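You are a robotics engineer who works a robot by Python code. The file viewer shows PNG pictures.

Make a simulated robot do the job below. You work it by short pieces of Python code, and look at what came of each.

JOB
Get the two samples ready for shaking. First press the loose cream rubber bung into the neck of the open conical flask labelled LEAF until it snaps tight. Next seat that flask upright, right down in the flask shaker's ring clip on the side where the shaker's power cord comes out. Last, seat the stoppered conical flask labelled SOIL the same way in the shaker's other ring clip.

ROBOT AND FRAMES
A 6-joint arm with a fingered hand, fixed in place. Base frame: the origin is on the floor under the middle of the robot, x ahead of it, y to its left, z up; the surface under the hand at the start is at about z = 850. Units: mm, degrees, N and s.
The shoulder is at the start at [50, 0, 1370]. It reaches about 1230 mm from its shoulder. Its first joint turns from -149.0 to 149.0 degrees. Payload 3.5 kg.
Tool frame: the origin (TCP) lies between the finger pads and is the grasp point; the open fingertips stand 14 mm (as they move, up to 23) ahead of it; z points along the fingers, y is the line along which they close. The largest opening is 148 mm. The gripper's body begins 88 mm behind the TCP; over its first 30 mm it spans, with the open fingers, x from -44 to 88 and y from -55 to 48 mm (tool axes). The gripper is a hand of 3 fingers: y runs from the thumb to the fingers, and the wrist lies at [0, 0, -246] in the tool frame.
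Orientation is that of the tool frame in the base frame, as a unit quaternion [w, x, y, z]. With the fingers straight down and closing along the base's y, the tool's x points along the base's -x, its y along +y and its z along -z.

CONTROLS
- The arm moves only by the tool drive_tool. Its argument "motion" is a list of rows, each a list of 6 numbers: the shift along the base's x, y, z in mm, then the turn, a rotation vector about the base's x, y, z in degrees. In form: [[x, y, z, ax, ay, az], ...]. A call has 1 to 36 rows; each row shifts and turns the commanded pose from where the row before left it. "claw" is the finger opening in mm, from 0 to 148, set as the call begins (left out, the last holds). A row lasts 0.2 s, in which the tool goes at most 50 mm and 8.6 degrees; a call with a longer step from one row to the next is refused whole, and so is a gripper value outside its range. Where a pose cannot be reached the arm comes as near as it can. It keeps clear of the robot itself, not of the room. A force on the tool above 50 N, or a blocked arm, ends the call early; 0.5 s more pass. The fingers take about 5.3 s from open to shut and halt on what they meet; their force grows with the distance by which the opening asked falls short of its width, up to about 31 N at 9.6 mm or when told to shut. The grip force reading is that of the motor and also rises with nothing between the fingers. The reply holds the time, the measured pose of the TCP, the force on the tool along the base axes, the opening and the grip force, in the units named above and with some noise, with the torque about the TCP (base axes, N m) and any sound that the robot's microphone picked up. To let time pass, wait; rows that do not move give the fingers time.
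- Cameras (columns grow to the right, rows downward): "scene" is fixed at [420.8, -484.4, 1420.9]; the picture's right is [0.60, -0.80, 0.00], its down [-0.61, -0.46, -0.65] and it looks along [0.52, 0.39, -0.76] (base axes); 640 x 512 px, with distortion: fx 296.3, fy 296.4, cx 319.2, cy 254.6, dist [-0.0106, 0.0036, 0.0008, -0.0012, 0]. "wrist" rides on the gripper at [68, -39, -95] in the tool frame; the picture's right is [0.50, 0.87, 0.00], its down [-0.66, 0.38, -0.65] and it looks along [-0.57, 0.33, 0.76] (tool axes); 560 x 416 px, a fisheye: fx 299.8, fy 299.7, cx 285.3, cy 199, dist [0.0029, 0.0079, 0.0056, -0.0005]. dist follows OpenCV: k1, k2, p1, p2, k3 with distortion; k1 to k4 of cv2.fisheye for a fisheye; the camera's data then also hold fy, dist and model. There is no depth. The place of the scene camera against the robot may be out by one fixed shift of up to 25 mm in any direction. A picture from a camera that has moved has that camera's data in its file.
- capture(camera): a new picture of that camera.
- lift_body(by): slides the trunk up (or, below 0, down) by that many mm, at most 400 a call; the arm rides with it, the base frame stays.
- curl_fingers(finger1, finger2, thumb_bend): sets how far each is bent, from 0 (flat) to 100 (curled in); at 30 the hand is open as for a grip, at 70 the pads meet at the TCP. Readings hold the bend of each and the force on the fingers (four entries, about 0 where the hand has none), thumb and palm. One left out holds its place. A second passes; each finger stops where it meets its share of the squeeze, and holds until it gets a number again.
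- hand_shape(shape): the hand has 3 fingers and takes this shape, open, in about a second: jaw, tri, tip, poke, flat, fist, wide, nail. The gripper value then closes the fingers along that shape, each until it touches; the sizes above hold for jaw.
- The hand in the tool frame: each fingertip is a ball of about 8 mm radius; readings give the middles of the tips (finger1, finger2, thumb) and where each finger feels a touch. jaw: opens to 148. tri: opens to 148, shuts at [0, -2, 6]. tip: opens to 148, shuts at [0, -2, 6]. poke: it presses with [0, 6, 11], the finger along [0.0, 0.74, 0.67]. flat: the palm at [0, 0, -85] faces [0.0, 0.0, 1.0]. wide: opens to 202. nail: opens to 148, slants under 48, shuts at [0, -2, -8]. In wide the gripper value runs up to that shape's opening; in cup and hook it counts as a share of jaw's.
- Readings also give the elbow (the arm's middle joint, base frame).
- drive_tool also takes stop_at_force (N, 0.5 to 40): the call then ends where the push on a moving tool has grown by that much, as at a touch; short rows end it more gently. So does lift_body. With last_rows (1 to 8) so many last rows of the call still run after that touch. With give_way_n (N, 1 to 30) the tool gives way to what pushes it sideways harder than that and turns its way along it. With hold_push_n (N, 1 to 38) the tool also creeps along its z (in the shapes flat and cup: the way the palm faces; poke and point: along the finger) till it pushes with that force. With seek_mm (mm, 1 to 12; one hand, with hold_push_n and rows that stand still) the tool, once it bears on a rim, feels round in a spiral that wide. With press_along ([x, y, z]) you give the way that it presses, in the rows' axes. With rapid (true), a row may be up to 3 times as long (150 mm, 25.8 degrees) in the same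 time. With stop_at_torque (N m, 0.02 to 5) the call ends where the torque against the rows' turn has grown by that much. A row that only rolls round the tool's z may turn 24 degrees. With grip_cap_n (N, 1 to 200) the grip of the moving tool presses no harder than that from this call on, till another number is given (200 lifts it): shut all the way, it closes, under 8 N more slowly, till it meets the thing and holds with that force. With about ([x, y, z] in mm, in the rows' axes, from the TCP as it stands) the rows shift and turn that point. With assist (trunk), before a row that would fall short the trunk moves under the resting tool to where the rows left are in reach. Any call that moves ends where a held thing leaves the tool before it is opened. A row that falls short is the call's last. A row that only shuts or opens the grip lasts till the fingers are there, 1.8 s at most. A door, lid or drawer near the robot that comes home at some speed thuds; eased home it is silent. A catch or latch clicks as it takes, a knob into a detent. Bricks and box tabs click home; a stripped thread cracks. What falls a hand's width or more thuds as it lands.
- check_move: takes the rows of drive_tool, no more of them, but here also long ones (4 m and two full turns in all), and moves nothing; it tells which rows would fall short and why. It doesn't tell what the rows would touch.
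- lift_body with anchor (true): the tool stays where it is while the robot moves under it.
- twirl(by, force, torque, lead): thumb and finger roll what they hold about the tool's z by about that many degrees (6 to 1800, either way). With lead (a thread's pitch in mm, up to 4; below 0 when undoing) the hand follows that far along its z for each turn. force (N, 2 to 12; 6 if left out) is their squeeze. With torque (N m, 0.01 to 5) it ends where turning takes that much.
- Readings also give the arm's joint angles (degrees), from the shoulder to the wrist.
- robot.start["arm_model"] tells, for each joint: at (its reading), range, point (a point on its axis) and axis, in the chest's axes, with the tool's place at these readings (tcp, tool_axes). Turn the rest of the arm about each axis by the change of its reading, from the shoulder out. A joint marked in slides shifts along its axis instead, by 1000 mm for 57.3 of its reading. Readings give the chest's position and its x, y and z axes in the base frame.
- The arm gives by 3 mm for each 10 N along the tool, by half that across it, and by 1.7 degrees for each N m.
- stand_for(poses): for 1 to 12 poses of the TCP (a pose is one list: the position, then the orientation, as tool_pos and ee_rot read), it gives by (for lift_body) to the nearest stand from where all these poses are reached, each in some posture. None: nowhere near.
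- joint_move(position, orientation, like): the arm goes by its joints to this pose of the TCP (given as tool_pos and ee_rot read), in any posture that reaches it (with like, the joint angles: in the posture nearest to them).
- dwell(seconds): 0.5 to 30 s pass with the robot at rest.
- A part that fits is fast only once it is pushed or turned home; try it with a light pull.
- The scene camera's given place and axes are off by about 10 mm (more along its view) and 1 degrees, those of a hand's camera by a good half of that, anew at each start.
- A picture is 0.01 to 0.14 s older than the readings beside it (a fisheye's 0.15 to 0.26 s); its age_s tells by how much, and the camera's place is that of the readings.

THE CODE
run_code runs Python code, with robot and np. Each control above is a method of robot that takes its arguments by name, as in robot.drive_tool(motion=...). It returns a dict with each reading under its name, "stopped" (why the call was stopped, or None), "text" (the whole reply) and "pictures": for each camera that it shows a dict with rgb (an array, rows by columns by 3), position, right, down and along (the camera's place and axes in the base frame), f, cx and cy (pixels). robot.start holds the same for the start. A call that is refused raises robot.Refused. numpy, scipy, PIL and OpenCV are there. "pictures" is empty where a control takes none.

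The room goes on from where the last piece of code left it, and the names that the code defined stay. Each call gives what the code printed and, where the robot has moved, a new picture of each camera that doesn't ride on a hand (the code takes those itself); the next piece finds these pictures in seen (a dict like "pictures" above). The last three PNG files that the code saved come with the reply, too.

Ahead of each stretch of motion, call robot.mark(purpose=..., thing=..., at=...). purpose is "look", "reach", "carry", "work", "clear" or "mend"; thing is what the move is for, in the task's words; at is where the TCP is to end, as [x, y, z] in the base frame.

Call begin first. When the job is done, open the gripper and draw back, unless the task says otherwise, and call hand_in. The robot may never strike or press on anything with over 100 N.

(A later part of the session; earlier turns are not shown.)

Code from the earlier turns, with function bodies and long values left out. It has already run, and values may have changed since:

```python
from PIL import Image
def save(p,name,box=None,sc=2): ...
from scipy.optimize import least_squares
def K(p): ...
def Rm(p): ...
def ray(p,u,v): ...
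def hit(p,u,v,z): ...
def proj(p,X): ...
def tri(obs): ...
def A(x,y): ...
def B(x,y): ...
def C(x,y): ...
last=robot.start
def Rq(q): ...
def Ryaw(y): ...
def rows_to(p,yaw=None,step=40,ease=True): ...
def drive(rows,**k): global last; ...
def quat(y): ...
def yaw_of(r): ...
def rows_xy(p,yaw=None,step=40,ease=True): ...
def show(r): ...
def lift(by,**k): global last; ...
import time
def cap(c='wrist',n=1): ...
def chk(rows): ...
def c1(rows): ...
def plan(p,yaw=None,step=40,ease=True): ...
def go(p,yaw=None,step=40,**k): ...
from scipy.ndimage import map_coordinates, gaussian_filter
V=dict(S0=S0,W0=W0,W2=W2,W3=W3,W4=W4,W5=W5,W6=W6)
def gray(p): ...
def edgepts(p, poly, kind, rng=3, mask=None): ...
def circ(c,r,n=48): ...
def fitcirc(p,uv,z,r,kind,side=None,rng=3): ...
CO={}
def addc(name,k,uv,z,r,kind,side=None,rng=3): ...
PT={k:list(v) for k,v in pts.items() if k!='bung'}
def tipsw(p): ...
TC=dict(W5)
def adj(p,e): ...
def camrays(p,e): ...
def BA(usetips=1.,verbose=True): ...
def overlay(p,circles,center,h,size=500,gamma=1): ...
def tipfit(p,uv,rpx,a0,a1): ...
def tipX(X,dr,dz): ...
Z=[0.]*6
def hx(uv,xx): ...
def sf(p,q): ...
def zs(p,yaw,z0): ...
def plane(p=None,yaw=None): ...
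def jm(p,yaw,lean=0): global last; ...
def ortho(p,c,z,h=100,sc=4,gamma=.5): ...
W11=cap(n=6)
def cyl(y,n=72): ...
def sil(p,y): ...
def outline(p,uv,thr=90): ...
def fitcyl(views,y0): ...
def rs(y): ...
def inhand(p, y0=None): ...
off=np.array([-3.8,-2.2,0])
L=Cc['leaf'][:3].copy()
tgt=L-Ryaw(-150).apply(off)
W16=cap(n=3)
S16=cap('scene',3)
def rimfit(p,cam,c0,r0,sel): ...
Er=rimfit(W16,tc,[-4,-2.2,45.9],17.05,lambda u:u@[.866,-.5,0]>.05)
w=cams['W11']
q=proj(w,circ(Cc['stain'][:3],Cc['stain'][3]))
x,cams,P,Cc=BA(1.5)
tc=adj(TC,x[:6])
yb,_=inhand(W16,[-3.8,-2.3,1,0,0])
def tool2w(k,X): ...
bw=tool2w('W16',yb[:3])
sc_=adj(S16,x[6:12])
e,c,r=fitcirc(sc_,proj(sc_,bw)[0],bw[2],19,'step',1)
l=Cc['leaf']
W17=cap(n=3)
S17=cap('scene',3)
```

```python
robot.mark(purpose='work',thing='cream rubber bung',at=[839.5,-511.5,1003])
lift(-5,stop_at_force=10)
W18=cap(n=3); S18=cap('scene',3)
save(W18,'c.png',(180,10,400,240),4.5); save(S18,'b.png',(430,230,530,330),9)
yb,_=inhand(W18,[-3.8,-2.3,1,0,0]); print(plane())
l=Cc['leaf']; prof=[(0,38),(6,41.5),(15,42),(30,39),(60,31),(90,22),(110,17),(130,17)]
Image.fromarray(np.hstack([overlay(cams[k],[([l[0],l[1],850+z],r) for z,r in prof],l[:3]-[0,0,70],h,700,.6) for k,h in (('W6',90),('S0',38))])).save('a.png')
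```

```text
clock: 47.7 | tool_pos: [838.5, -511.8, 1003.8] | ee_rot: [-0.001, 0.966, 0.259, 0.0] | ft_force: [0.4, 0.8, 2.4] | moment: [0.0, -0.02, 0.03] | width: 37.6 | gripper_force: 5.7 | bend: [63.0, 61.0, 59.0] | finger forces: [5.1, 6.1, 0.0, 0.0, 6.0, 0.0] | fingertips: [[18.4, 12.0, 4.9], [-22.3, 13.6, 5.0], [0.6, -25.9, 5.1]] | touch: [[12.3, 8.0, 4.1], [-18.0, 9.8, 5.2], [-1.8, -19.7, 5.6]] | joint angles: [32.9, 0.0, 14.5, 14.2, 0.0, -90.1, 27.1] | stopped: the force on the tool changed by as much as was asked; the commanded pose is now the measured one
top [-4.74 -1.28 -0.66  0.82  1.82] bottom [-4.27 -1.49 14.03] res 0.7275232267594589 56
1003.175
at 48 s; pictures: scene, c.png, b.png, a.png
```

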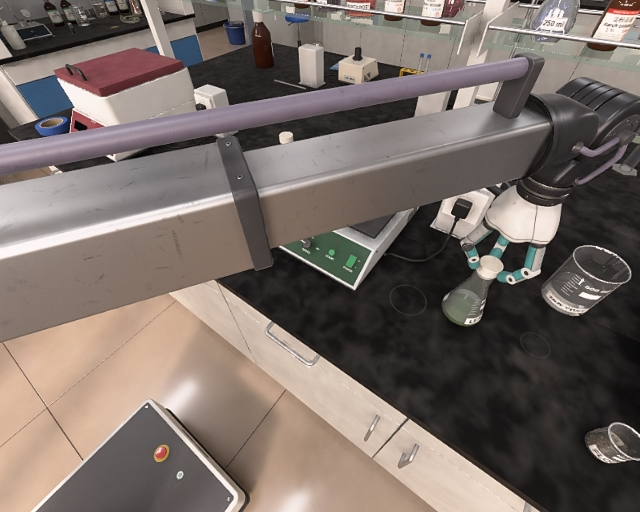

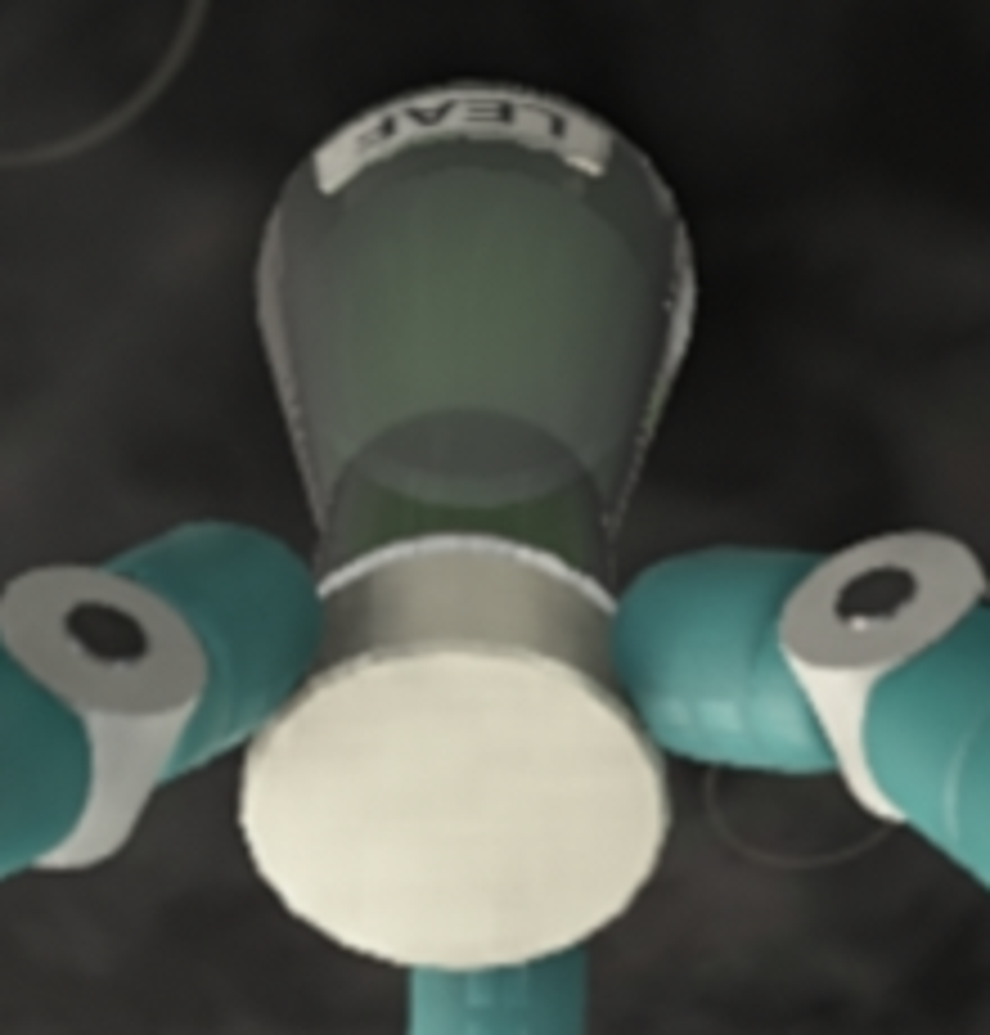

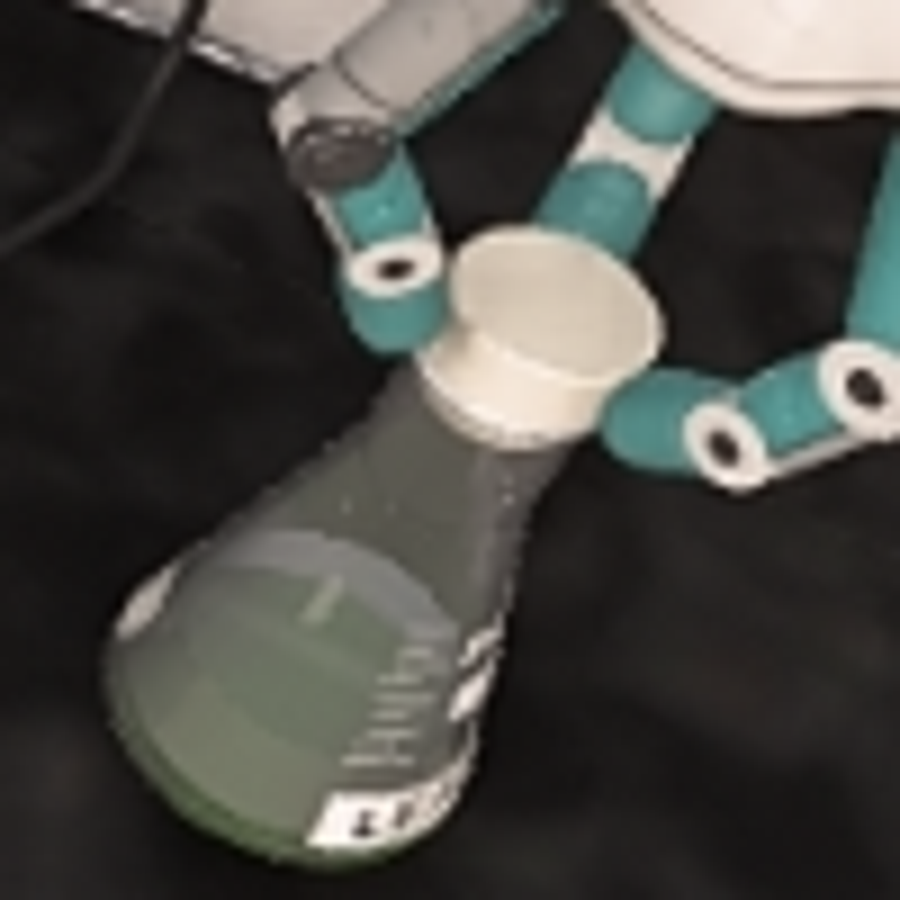

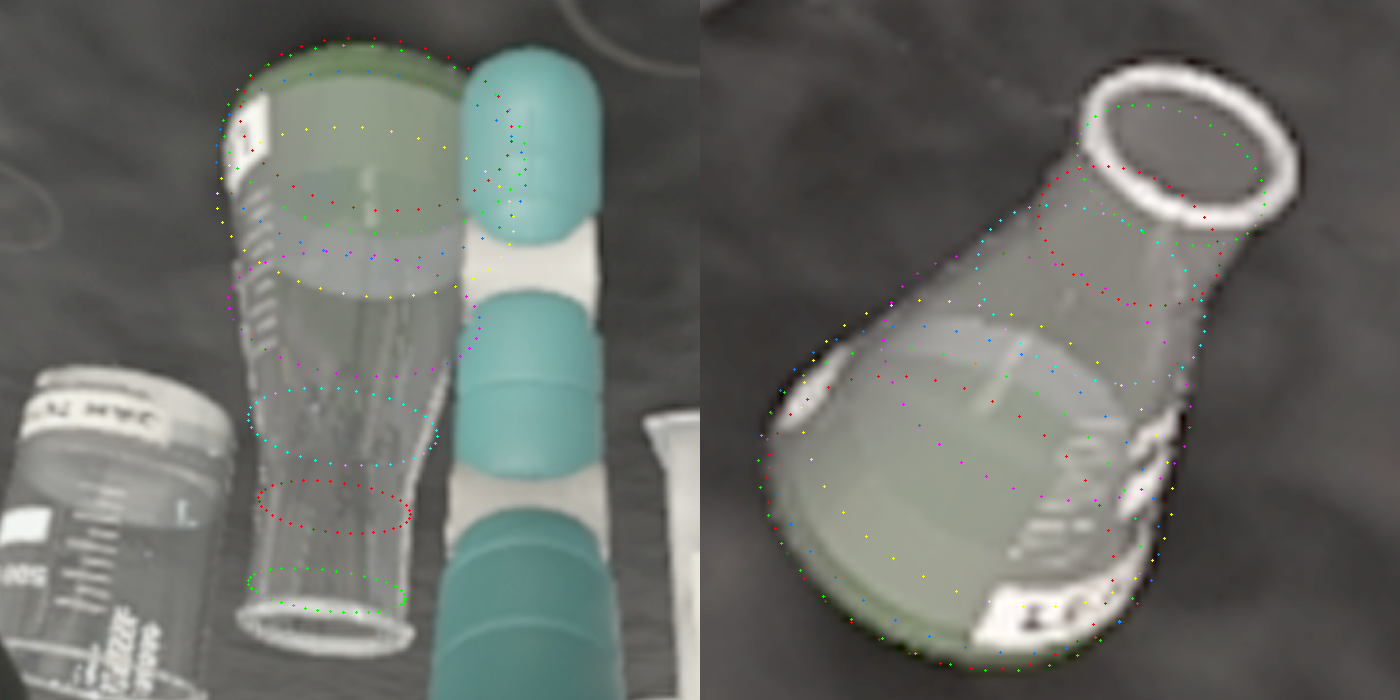

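```python
robot.mark(purpose='work',thing='cream rubber bung',at=[839,-511.5,1010])
lift(7)
W19=cap(n=2); S19=cap('scene',2)
save(W19,'c.png',(180,10,400,240),4.5); save(S19,'b.png',(430,230,530,330),9)
```

```text
clock: 48.4 | tool_pos: [838.9, -511.7, 1009.4] | ee_rot: [0.0, 0.966, 0.259, 0.001] | ft_force: [-0.1, -0.5, -2.0] | moment: [0.02, 0.0, 0.03] | width: 36.2 | gripper_force: 6.3 | bend: [63.0, 60.0, 59.0] | finger forces: [4.1, 5.1, 0.0, 0.0, 4.7, 0.0] | fingertips: [[18.0, 10.9, 6.5], [-22.3, 14.3, 6.3], [0.6, -25.9, 5.1]] | touch: [[13.1, 8.6, 5.6], [-17.6, 10.8, 6.1], [-0.4, -19.7, 5.2]] | joint angles: [33.0, 0.0, 14.5, 14.2, 0.0, -90.0, 27.1]
at 49 s; pictures: scene, c.png, b.png
```

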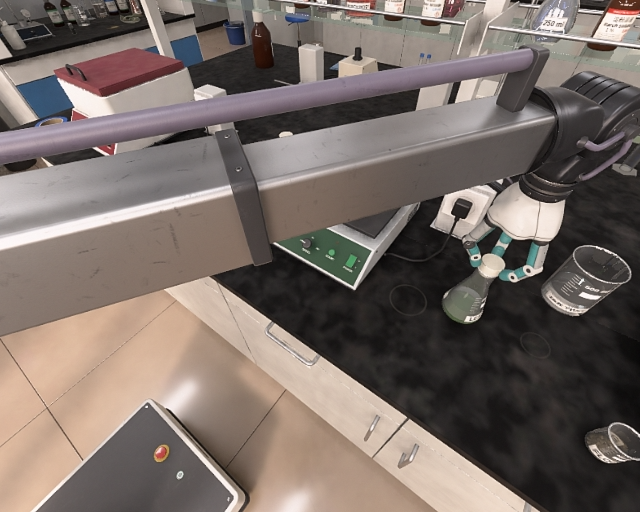

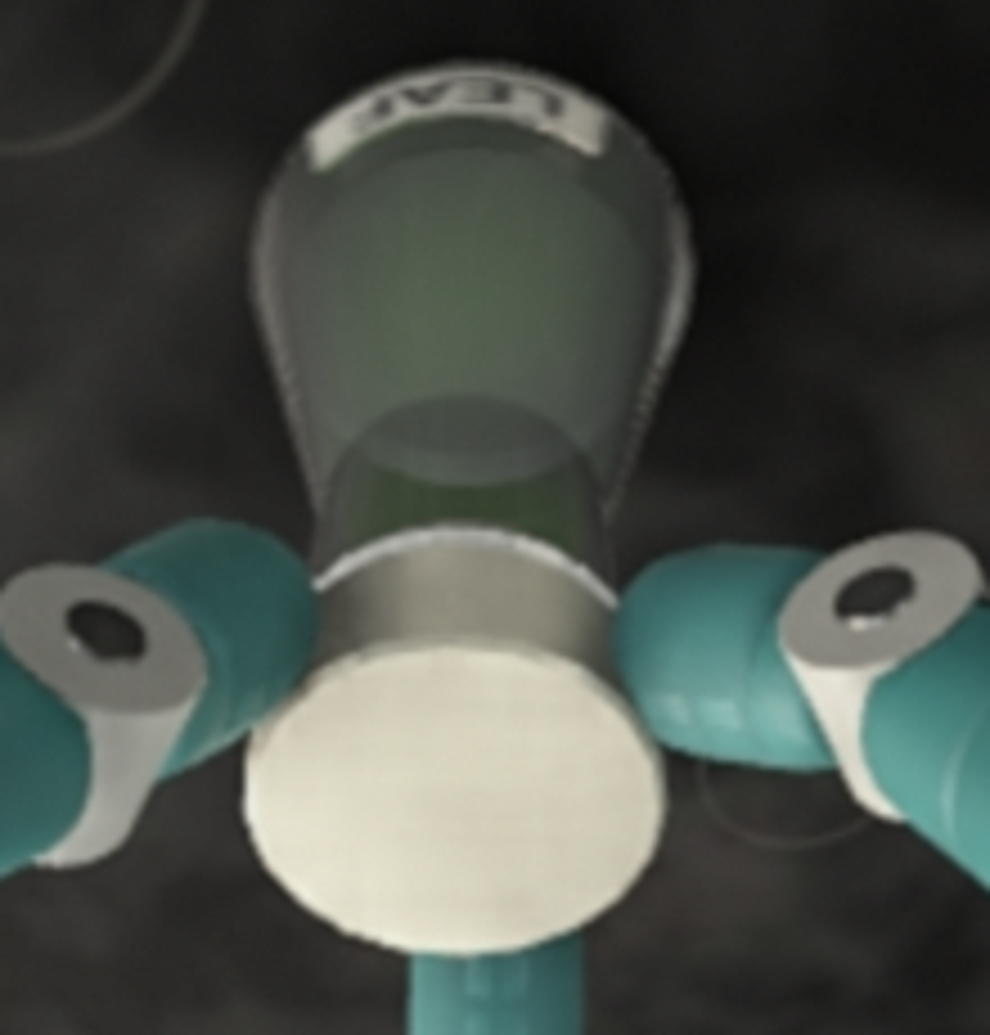

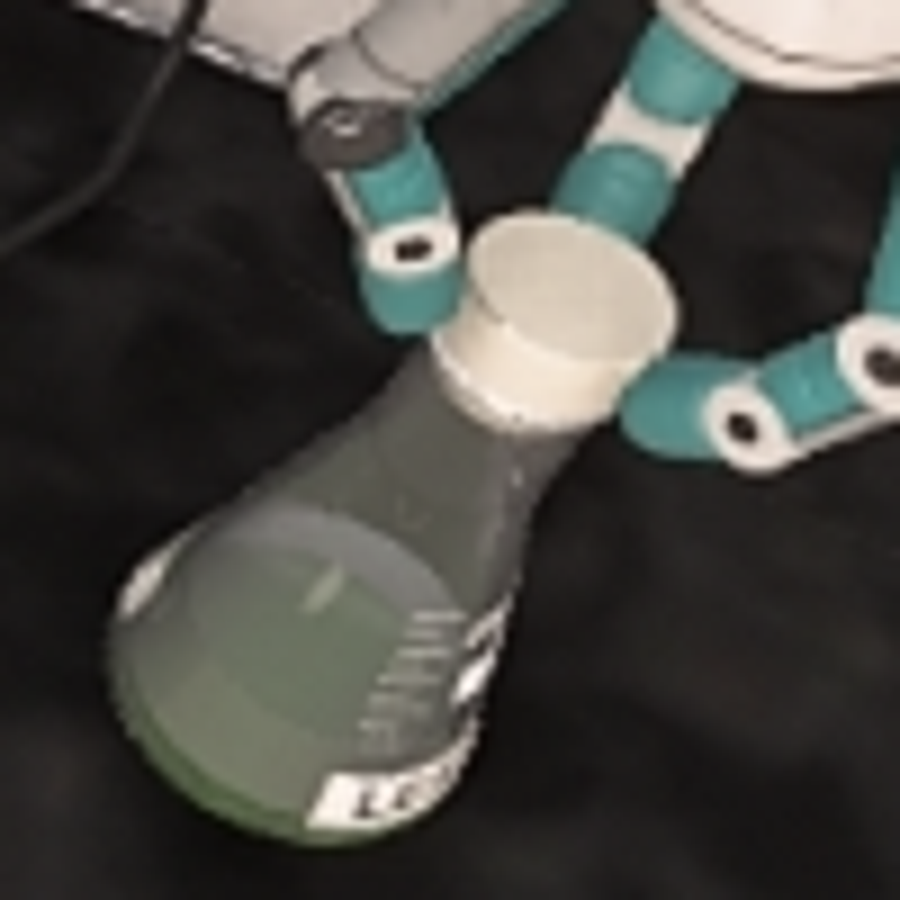

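```python
lift(-5.5)
d=Ryaw(-150).apply([-3.8,-1.3,0]); print(d)
robot.mark(purpose='reach',thing='conical flask labelled LEAF',at=[835,-512.5,981])
show(drive([Z],claw=56))
show(drive([[float(d[0]),float(d[1]),0,0,0,0]]))
lift(981-plane())
W20=cap(n=2); S20=cap('scene',2)
yb,_=inhand(W20,[0,0,-23,0,0])
save(W20,'c.png'); save(S20,'b.png',(430,230,530,330),9)
```

```text
clock: 49.8 | tool_pos: [838.7, -511.8, 1004.7] | ee_rot: [0.0, 0.966, 0.259, 0.0] | ft_force: [0.9, 0.8, 4.4] | moment: [0.02, 0.0, -0.01] | width: 36.2 | gripper_force: 5.8 | bend: [63.0, 61.0, 59.0] | finger forces: [4.6, 5.5, 0.1, 0.0, 5.8, 0.1] | fingertips: [[18.4, 11.9, 4.5], [-22.3, 14.3, 6.3], [0.6, -25.9, 5.1]] | touch: [[13.0, 7.5, 6.5], [-17.0, 9.9, 5.3], [-1.2, -19.5, 5.2]] | joint angles: [32.9, 0.0, 14.5, 14.2, 0.0, -90.1, 27.1]
[-3.94 -0.77  0.  ]
clock: 51.8 | tool_pos: [839.2, -510.3, 1005.2] | ee_rot: [0.0, 0.966, 0.259, 0.0] | ft_force: [-0.4, -0.8, 0.0] | mean force: [0.18, 0.36, 1.36] | moment: [0.03, 0.01, 0.03] | width: 56.5 | gripper_force: 0.1 | bend: [55.0, 55.0, 54.0] | finger forces: [0.0, 0.0, 0.0, 0.1, 0.0, 0.1] | fingertips: [[31.0, 18.0, 5.6], [-30.3, 17.3, 5.9], [0.4, -36.6, 5.8]] | joint angles: [32.9, 0.0, 14.5, 14.2, 0.0, -90.0, 27.1]
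clock: 52.3 | tool_pos: [835.3, -513.1, 1005.3] | ee_rot: [0.0, 0.966, 0.259, 0.0] | ft_force: [-0.7, 0.7, 0.1] | moment: [0.03, 0.02, -0.02] | width: 56.2 | gripper_force: 0.1 | bend: [55.0, 55.0, 55.0] | finger forces: [0.1, 0.0, 0.0, 0.1, 0.1, 0.0] | fingertips: [[31.0, 18.0, 5.6], [-30.3, 17.3, 5.9], [0.4, -36.6, 5.8]] | joint angles: [33.1, 0.0, 14.4, 14.1, 0.0, -90.0, 26.9]
clock: 53.2 | tool_pos: [835.1, -512.4, 980.6] | ee_rot: [0.0, 0.966, 0.258, 0.0] | ft_force: [0.1, -0.6, -0.3] | moment: [0.03, 0.01, 0.0] | width: 56.2 | gripper_force: 0.1 | bend: [55.0, 55.0, 55.0] | finger forces: [0.1, 0.1, 0.1, 0.1, 0.1, 0.0] | fingertips: [[31.0, 18.0, 5.6], [-30.3, 17.3, 5.9], [0.4, -36.6, 5.8]] | joint angles: [33.1, 0.0, 14.4, 14.1, 0.0, -90.0, 26.9]
top [  1.55  -3.46 -23.91  -0.25   1.56] bottom [ 1.95 -3.4  -9.21] res 0.6067921928674973 54
at 53 s; pictures: scene, c.png, b.png
```

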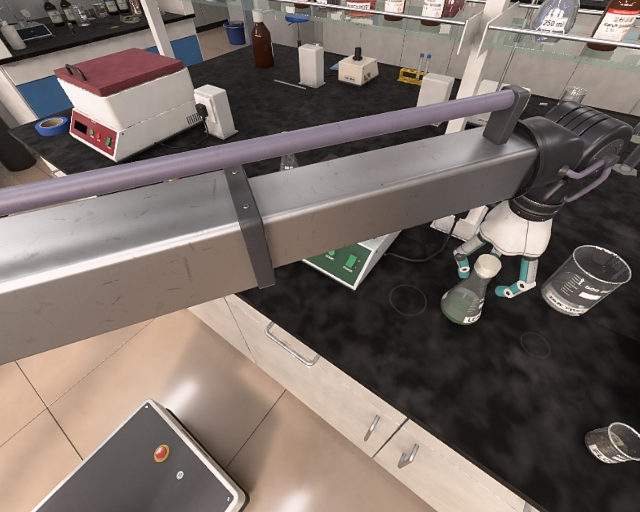

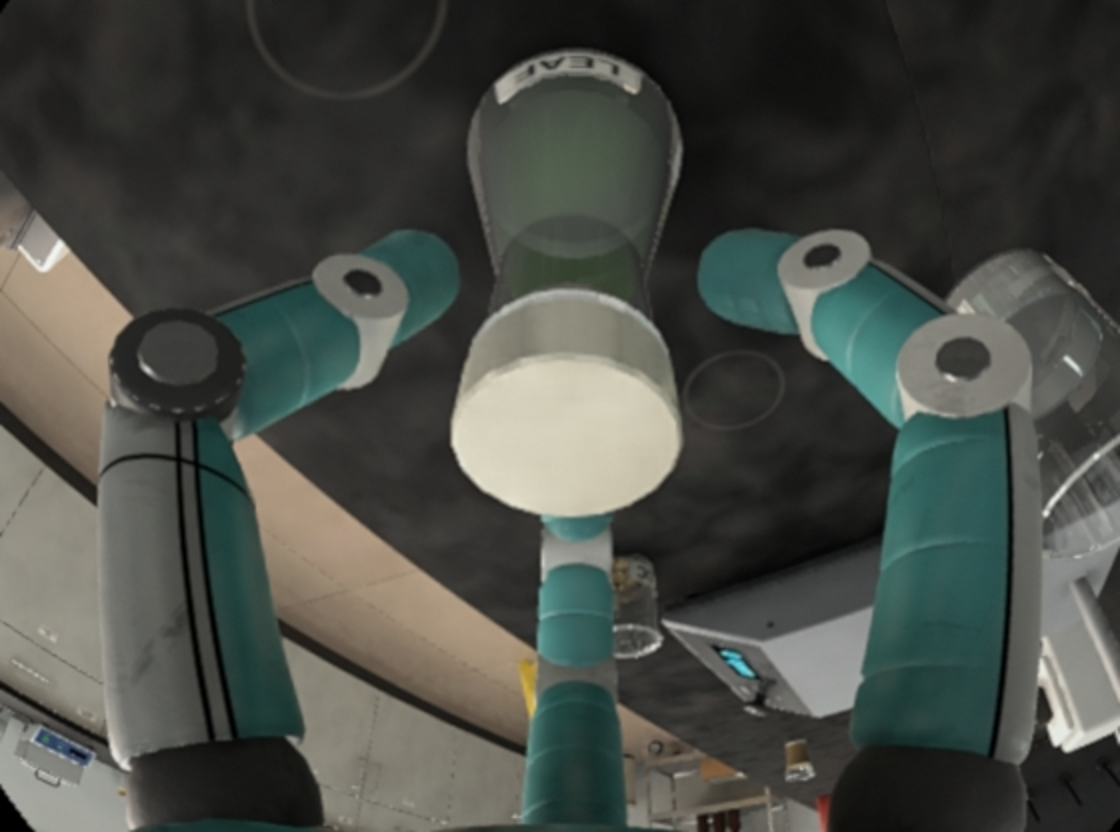

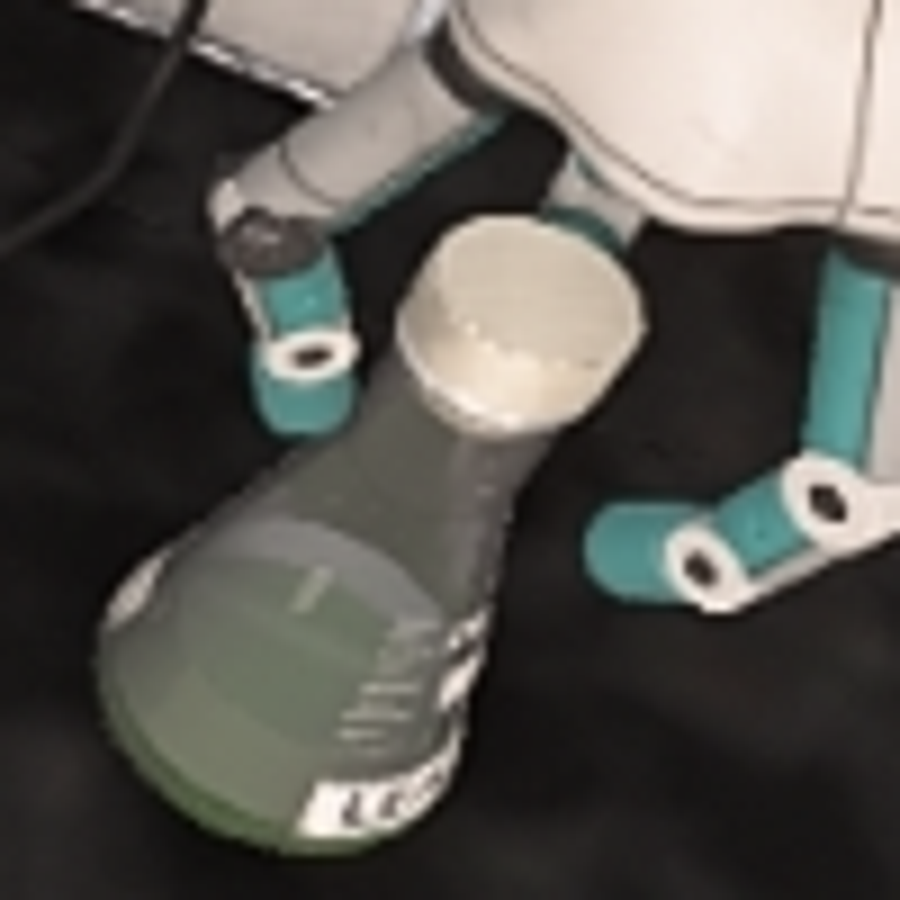

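```python
d=Ryaw(-150).apply([1.6,-3.2,0]); print(d)
show(drive([[float(d[0]),float(d[1]),0,0,0,0]]+[Z]*6,claw=0,grip_cap_n=12))
W21=cap(n=2); S21=cap('scene',2)
yb,_=inhand(W21,[0,0,-24,0,0])
save(W21,'c.png'); save(S21,'b.png',(430,230,530,330),9)
```

```text
[-0.21  3.57  0.  ]
clock: 55.1 | tool_pos: [833.9, -509.8, 981.5] | ee_rot: [-0.001, 0.966, 0.258, 0.0] | ft_force: [-0.1, -0.5, 0.1] | mean force: [0.1, -0.1, 0.19] | moment: [-0.02, 0.05, 0.02] | width: 30.5 | gripper_force: 9.0 | bend: [61.0, 64.0, 61.0] | finger forces: [7.0, 6.3, 0.0, 0.0, 6.7, 0.0] | fingertips: [[20.9, 11.3, 5.6], [-17.8, 9.1, 6.4], [0.1, -23.6, 6.1]] | touch: [[16.0, 9.2, 6.3], [-13.0, 7.7, 7.2], [1.3, -16.2, 6.0]] | joint angles: [33.0, 0.0, 14.4, 14.0, 0.0, -90.1, 27.1]
top [  0.81  -0.41 -23.51  -0.36   1.9 ] bottom [ 1.3  -0.32 -8.81] res 0.6626397967565841 57
at 55 s; pictures: scene, c.png, b.png
```

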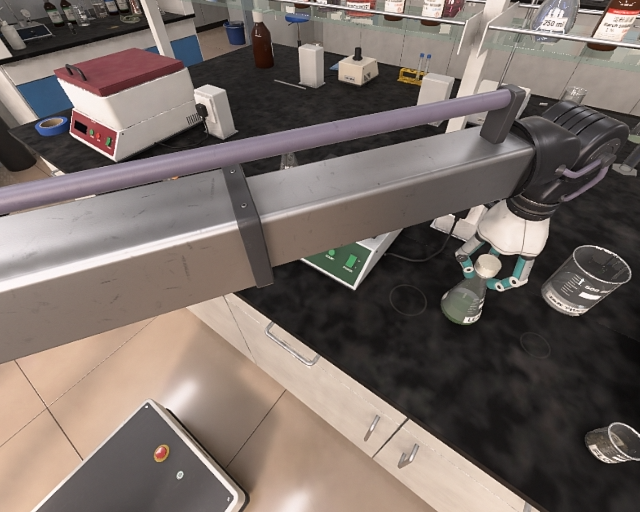

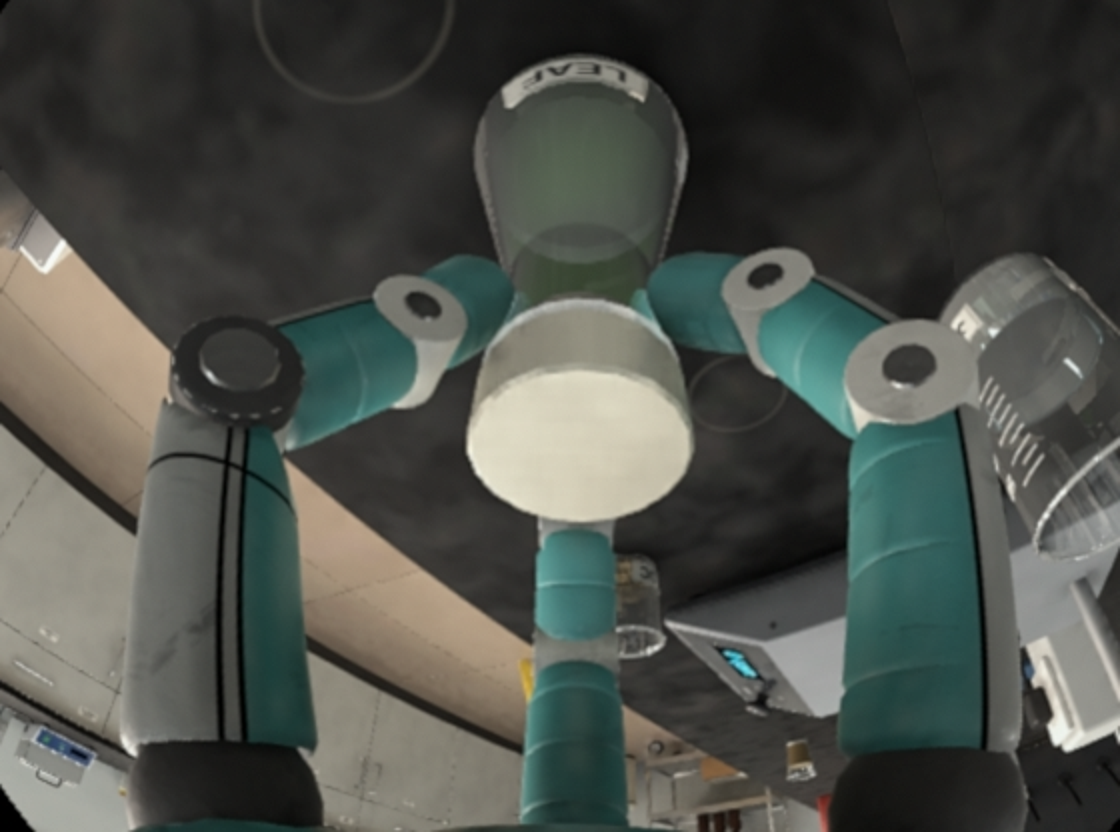

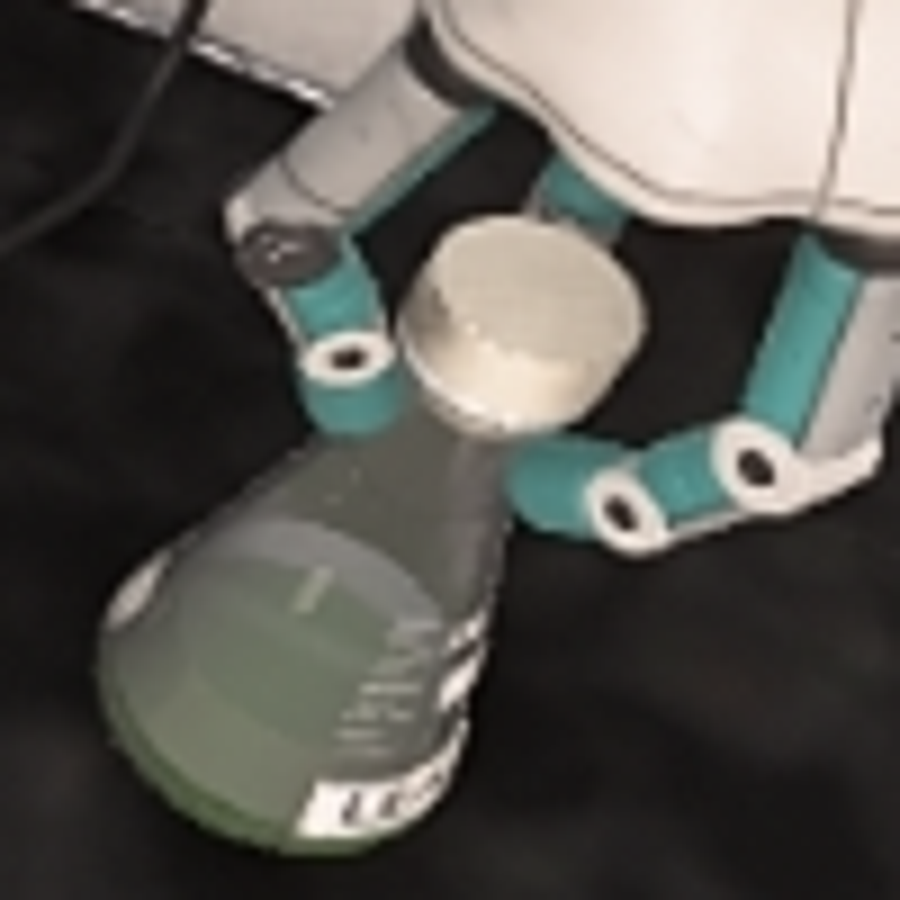

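```python
RR=Cc['ringR'].copy(); RL=Cc['ringL'].copy()
tgt=RR[:3]-Ryaw(-125).apply([1.4,0,0])
robot.mark(purpose='carry',thing='conical flask labelled LEAF',at=[float(tgt[0]),float(tgt[1]),1072])
lift(145)
if last['width']>25 and not last['stopped']:
    jm(tgt,-125)
time.sleep(.5)
W22=cap(n=3); S22=cap('scene',3)
yb,_=inhand(W22,[0,0,-24,0,0])
save(W22,'c.png'); save(S22,'b.png',(325,110,425,220),9)
```

```text
clock: 57.2 | tool_pos: [835.6, -510.4, 1124.9] | ee_rot: [-0.001, 0.966, 0.258, 0.0] | ft_force: [0.6, 0.2, -2.3] | moment: [-0.01, 0.02, -0.01] | width: 30.4 | gripper_force: 12.1 | bend: [62.0, 64.0, 61.0] | finger forces: [10.8, 9.6, 0.1, 0.0, 9.5, 0.0] | fingertips: [[19.6, 11.8, 5.3], [-17.0, 8.9, 4.1], [1.1, -23.2, 4.7]] | touch: [[15.4, 9.5, 6.4], [-12.8, 8.8, 6.2], [0.6, -17.8, 5.0]] | joint angles: [33.0, 0.0, 14.4, 14.0, 0.0, -90.0, 27.1]
clock: 59.0 | tool_pos: [942.3, -226.6, 1127.1] | ee_rot: [-0.001, 0.887, 0.461, 0.002] | ft_force: [1.1, -0.1, -2.7] | moment: [-0.02, 0.02, 0.03] | width: 30.6 | gripper_force: 12.1 | bend: [62.0, 64.0, 61.0] | finger forces: [11.8, 10.4, 0.1, 0.1, 10.0, 0.0] | fingertips: [[19.6, 11.8, 5.3], [-17.0, 8.9, 4.1], [0.1, -21.4, 5.2]] | touch: [[16.1, 9.0, 5.7], [-12.0, 8.1, 6.4], [0.9, -16.9, 4.4]] | joint angles: [14.4, 0.0, 13.9, 13.6, 0.3, -90.0, 20.7]
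top [  2.46  -0.04 -24.23   0.52  -0.62] bottom [ 2.31 -0.18 -9.53] res 0.6426874855343101 56
at 59 s; pictures: scene, c.png, b.png
```

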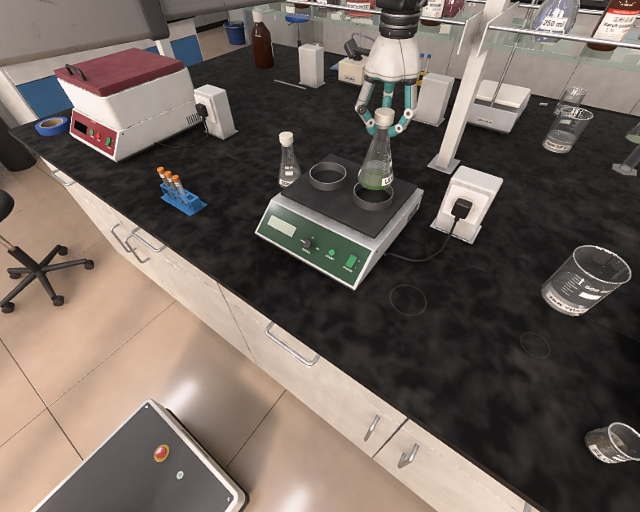

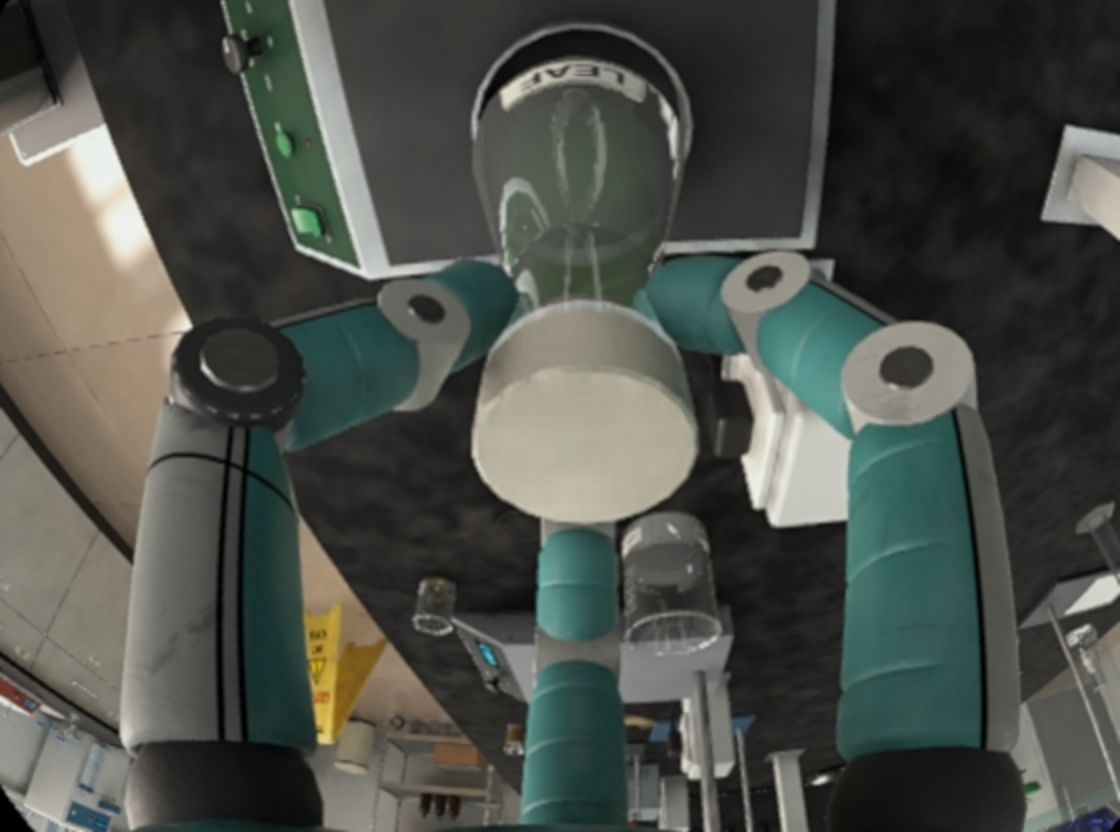

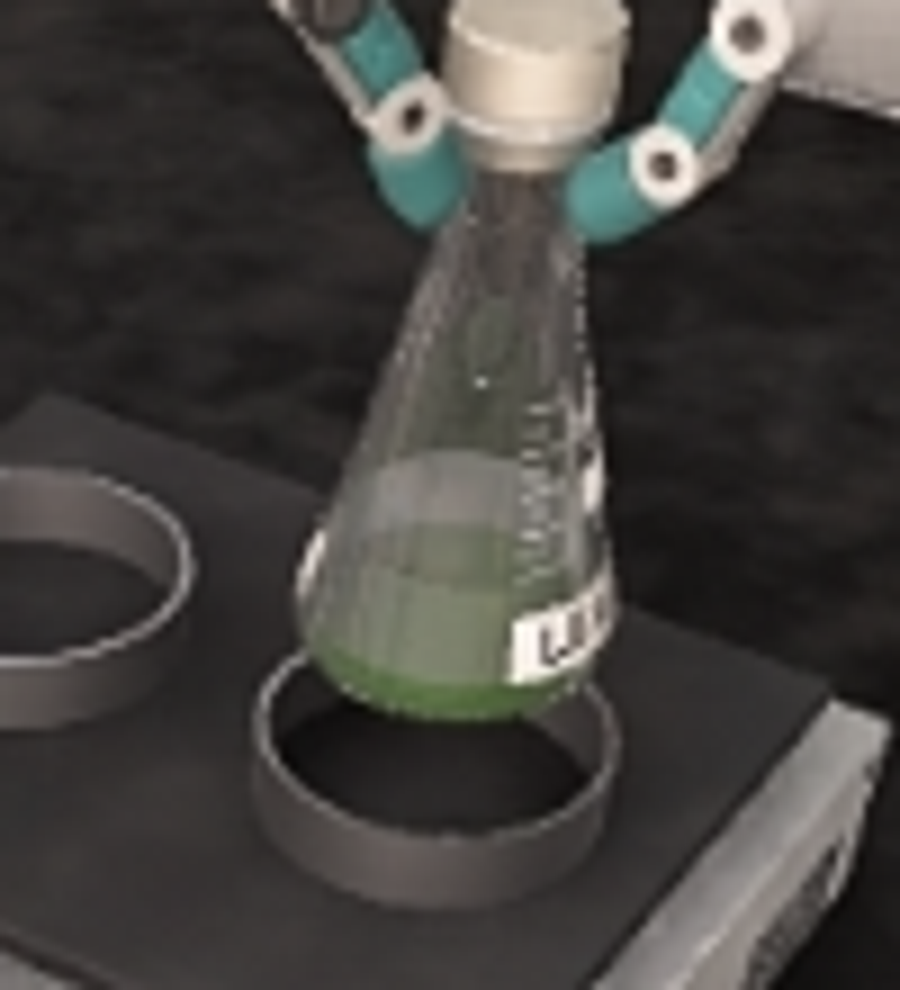

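```python
def arcfit(p,cam,c0,r0,kind,sel,rng=4):
    c=np.array(c0,float); r=r0
    for it in range(3):
        X=circ(c,r,72); m=np.array([sel((q-c)/r) for q in X]); e=edgepts(p,proj(cam,X),kind,rng if it==0 else 2,m)
        H=np.array([hit(cam,*q,c[2]) for q in e]); f=least_squares(lambda y:np.hypot(*(H[:,:2]-y[:2]).T)-y[2],[c[0],c[1],r],loss='cauchy',f_scale=.3)
        c[:2]=f.x[:2]; r=f.x[2]
    return c,r,e,np.median(abs(f.fun))
near=lambda u:u@[.866,-.5,0]>-.05
for n,p in (('W20',W20),('W21',W21),('W22',W22)):
    c,r,e,s_=arcfit(p,tc,[1.5,-1,117],40.5,'step',near); print(n,'belly',c,r,s_)
belly=c; zt=plane()
c,r,e,s_=arcfit(W22,tc,[1.5,0,zt-RR[2]],45.6,'ridge',lambda u:u@[.866,-.5,0]>.2); print('ring',c,r,s_)
V['W22']=W22; CO['ringR']['W22']=e
PT['start']+=[('W22',C(283,145))]; PT['postFL']+=[('W22',C(1066,125))]; PT['postFR']+=[('W22',C(1042,220))]
x,cams,P,Cc=BA(1.5,False); tc=adj(TC,x[:6]); RR=Cc['ringR']; RL=Cc['ringL']; print(RR,RL)
bw=tool2w('W22',belly); print('belly world',bw,bw-RR[:3])
sc_=adj(S22,x[6:12])
Image.fromarray(np.hstack([overlay(sc_,[(bw,40.5),(RR[:3],RR[3]),(RR[:3]-[0,0,26],RR[3]+1)],bw-[0,0,20],35,600,.7),overlay(cams['W22'],[(bw,40.5),(RR[:3],RR[3]),([bw[0],bw[1],RR[2]],40.5)],bw-[0,0,20],75,600,.7)])).save('a.png')
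```

```text
W20 belly [  3.99  -4.08 117.  ] 38.879338605582994 0.15113854080097866
W21 belly [  3.24  -0.97 117.  ] 38.876284276883624 0.1626880710462899
W22 belly [  2.05  -1.15 117.  ] 39.01972747811964 0.17398325314377772
ring [  3.43  -0.56 158.38] 45.39085425064189 0.08939953481003471
[ 943.13 -226.4   967.32   45.75] [942.33 -94.58 967.67  45.48]
belly world [ 941.76 -226.53 1009.49] [-1.37 -0.13 42.16]
at 59 s; pictures: scene, a.png
```

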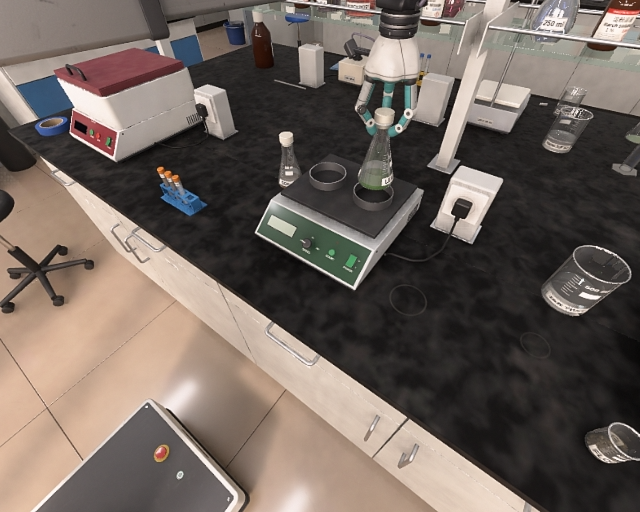

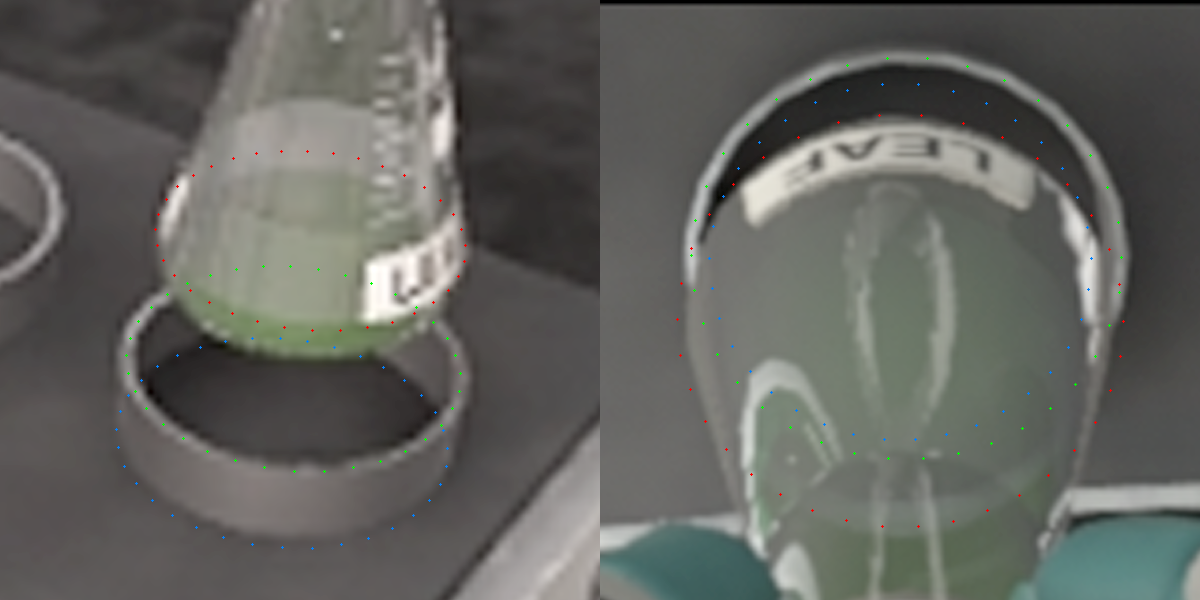

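```python
lift(-58,stop_at_force=7)
print(plane())
W23=cap(n=3); S23=cap('scene',3)
yb,_=inhand(W23,[2,0,-24,0,0])
save(W23,'c.png'); save(S23,'b.png',(325,110,425,220),9)
```

```text
clock: 62.7 | tool_pos: [942.1, -227.7, 1076.4] | ee_rot: [-0.001, 0.887, 0.461, 0.002] | ft_force: [-0.7, -0.2, -2.6] | moment: [0.01, -0.08, 0.0] | width: 30.9 | gripper_force: 12.0 | bend: [62.0, 63.0, 62.0] | finger forces: [12.8, 10.5, 0.1, 0.1, 9.8, 0.0] | fingertips: [[19.7, 12.1, 6.0], [-18.0, 11.0, 4.5], [0.1, -21.4, 5.2]] | touch: [[16.2, 11.0, 5.7], [-13.3, 8.2, 4.7], [1.0, -17.3, 4.7]] | joint angles: [14.4, 0.0, 13.9, 13.6, 0.2, -90.1, 20.7] | stopped: the force on the tool changed by as much as was asked; the commanded pose is now the measured one
1076.525
top [  1.55   0.42 -24.65  -0.11  -0.59] bottom [ 1.4   0.45 -9.95] res 0.5625361433826963 50
at 63 s; pictures: scene, c.png, b.png
```

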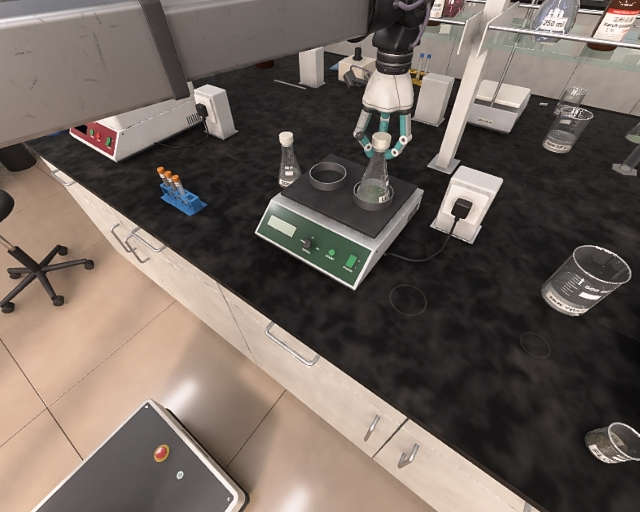

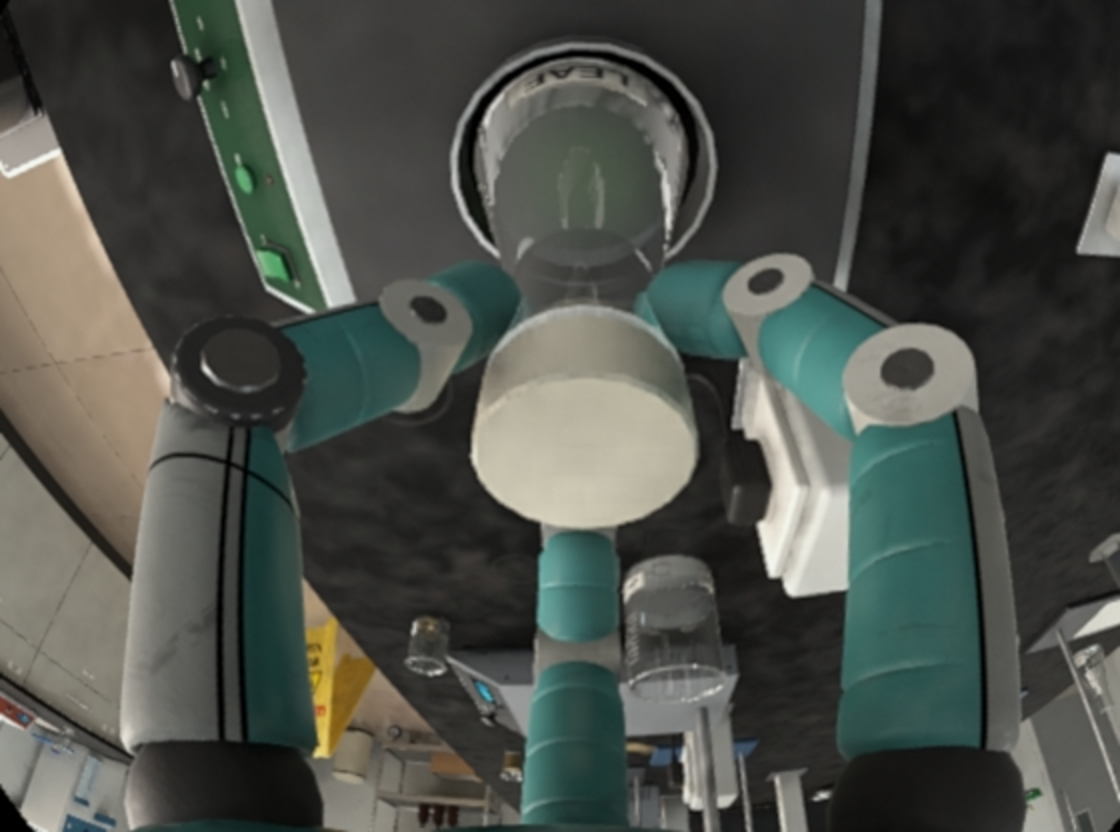

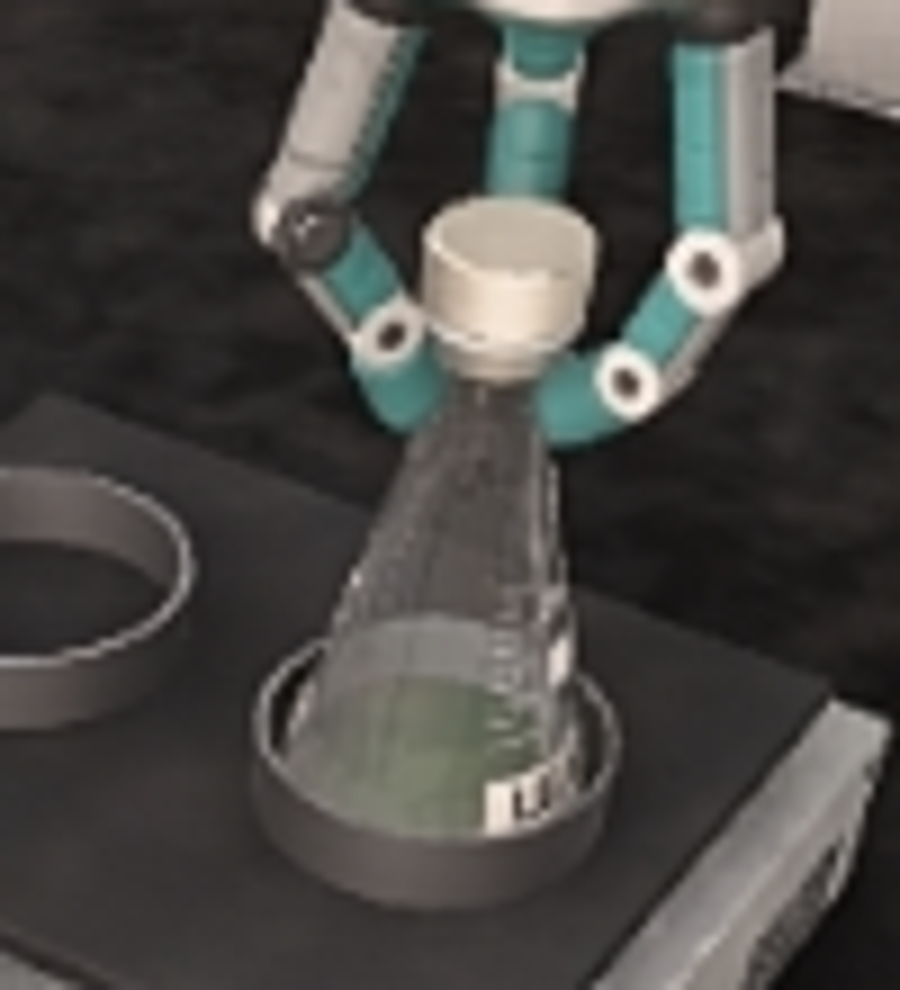

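```python
lift(-2)
if last['ft_force'][2]>-0.5:
    robot.mark(purpose='clear',thing='conical flask labelled LEAF',at=[942,-227,1135])
    show(drive([Z],claw=64))
    W24=cap(n=2); S24=cap('scene',3)
    yb,_=inhand(W24,[2,0,-26,0,0])
    save(W24,'c.png'); save(S24,'b.png',(325,110,425,220),9)
# refine the SOIL flask's place
so=P['soil top']+[0,0,5]
vs=[cams[k] for k in ('W0','W2','W3','W4','S0')]
for k in ('W0','W2','W3','W4','S0'):
    e,c,r=fitcirc(cams[k],proj(cams[k],so)[0],1005.5,19,'step',1,rng=2); print(k,c,r)
```

```text
clock: 63.4 | tool_pos: [940.4, -229.5, 1075.5] | ee_rot: [-0.001, 0.887, 0.461, 0.002] | ft_force: [0.1, 0.0, 5.3] | moment: [-0.03, -0.02, 0.02] | width: 31.1 | gripper_force: 12.0 | bend: [62.0, 63.0, 62.0] | finger forces: [12.7, 11.1, 0.0, 0.0, 10.7, 0.1] | fingertips: [[19.7, 12.1, 6.0], [-18.0, 11.0, 4.5], [0.1, -21.4, 5.2]] | touch: [[15.2, 10.2, 6.3], [-13.1, 9.8, 4.7], [1.7, -17.4, 4.8]] | joint angles: [14.4, 0.0, 13.9, 13.6, 0.2, -90.1, 20.7]
clock: 65.3 | tool_pos: [940.4, -229.3, 1075.0] | ee_rot: [0.0, 0.887, 0.461, 0.001] | ft_force: [-0.4, 0.6, -0.7] | mean force: [-0.17, 0.04, 1.41] | moment: [0.0, 0.01, 0.0] | width: 64.2 | gripper_force: 0.1 | bend: [53.0, 53.0, 52.0] | finger forces: [0.0, 0.0, 0.0, 0.1, 0.0, 0.0] | fingertips: [[34.3, 19.8, 6.1], [-33.6, 20.2, 6.1], [-0.2, -39.1, 5.4]] | joint angles: [14.4, 0.0, 13.9, 13.6, 0.2, -90.1, 20.7]
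top [  1.25   0.19 -25.04  -0.28  -0.75] bottom [  1.05   0.26 -10.34] res 0.5351564135495817 57
W0 [ 976.98   67.45 1005.5 ] 18.735316005992445
W2 [ 978.15   69.07 1005.5 ] 18.89548849170389
W3 [ 979.62   71.42 1005.5 ] 18.536838721962773
W4 [ 983.15   72.06 1005.5 ] 15.787947997781863
S0 [ 976.39   68.55 1005.5 ] 18.933752061208118
at 65 s; pictures: scene, c.png, b.png
```

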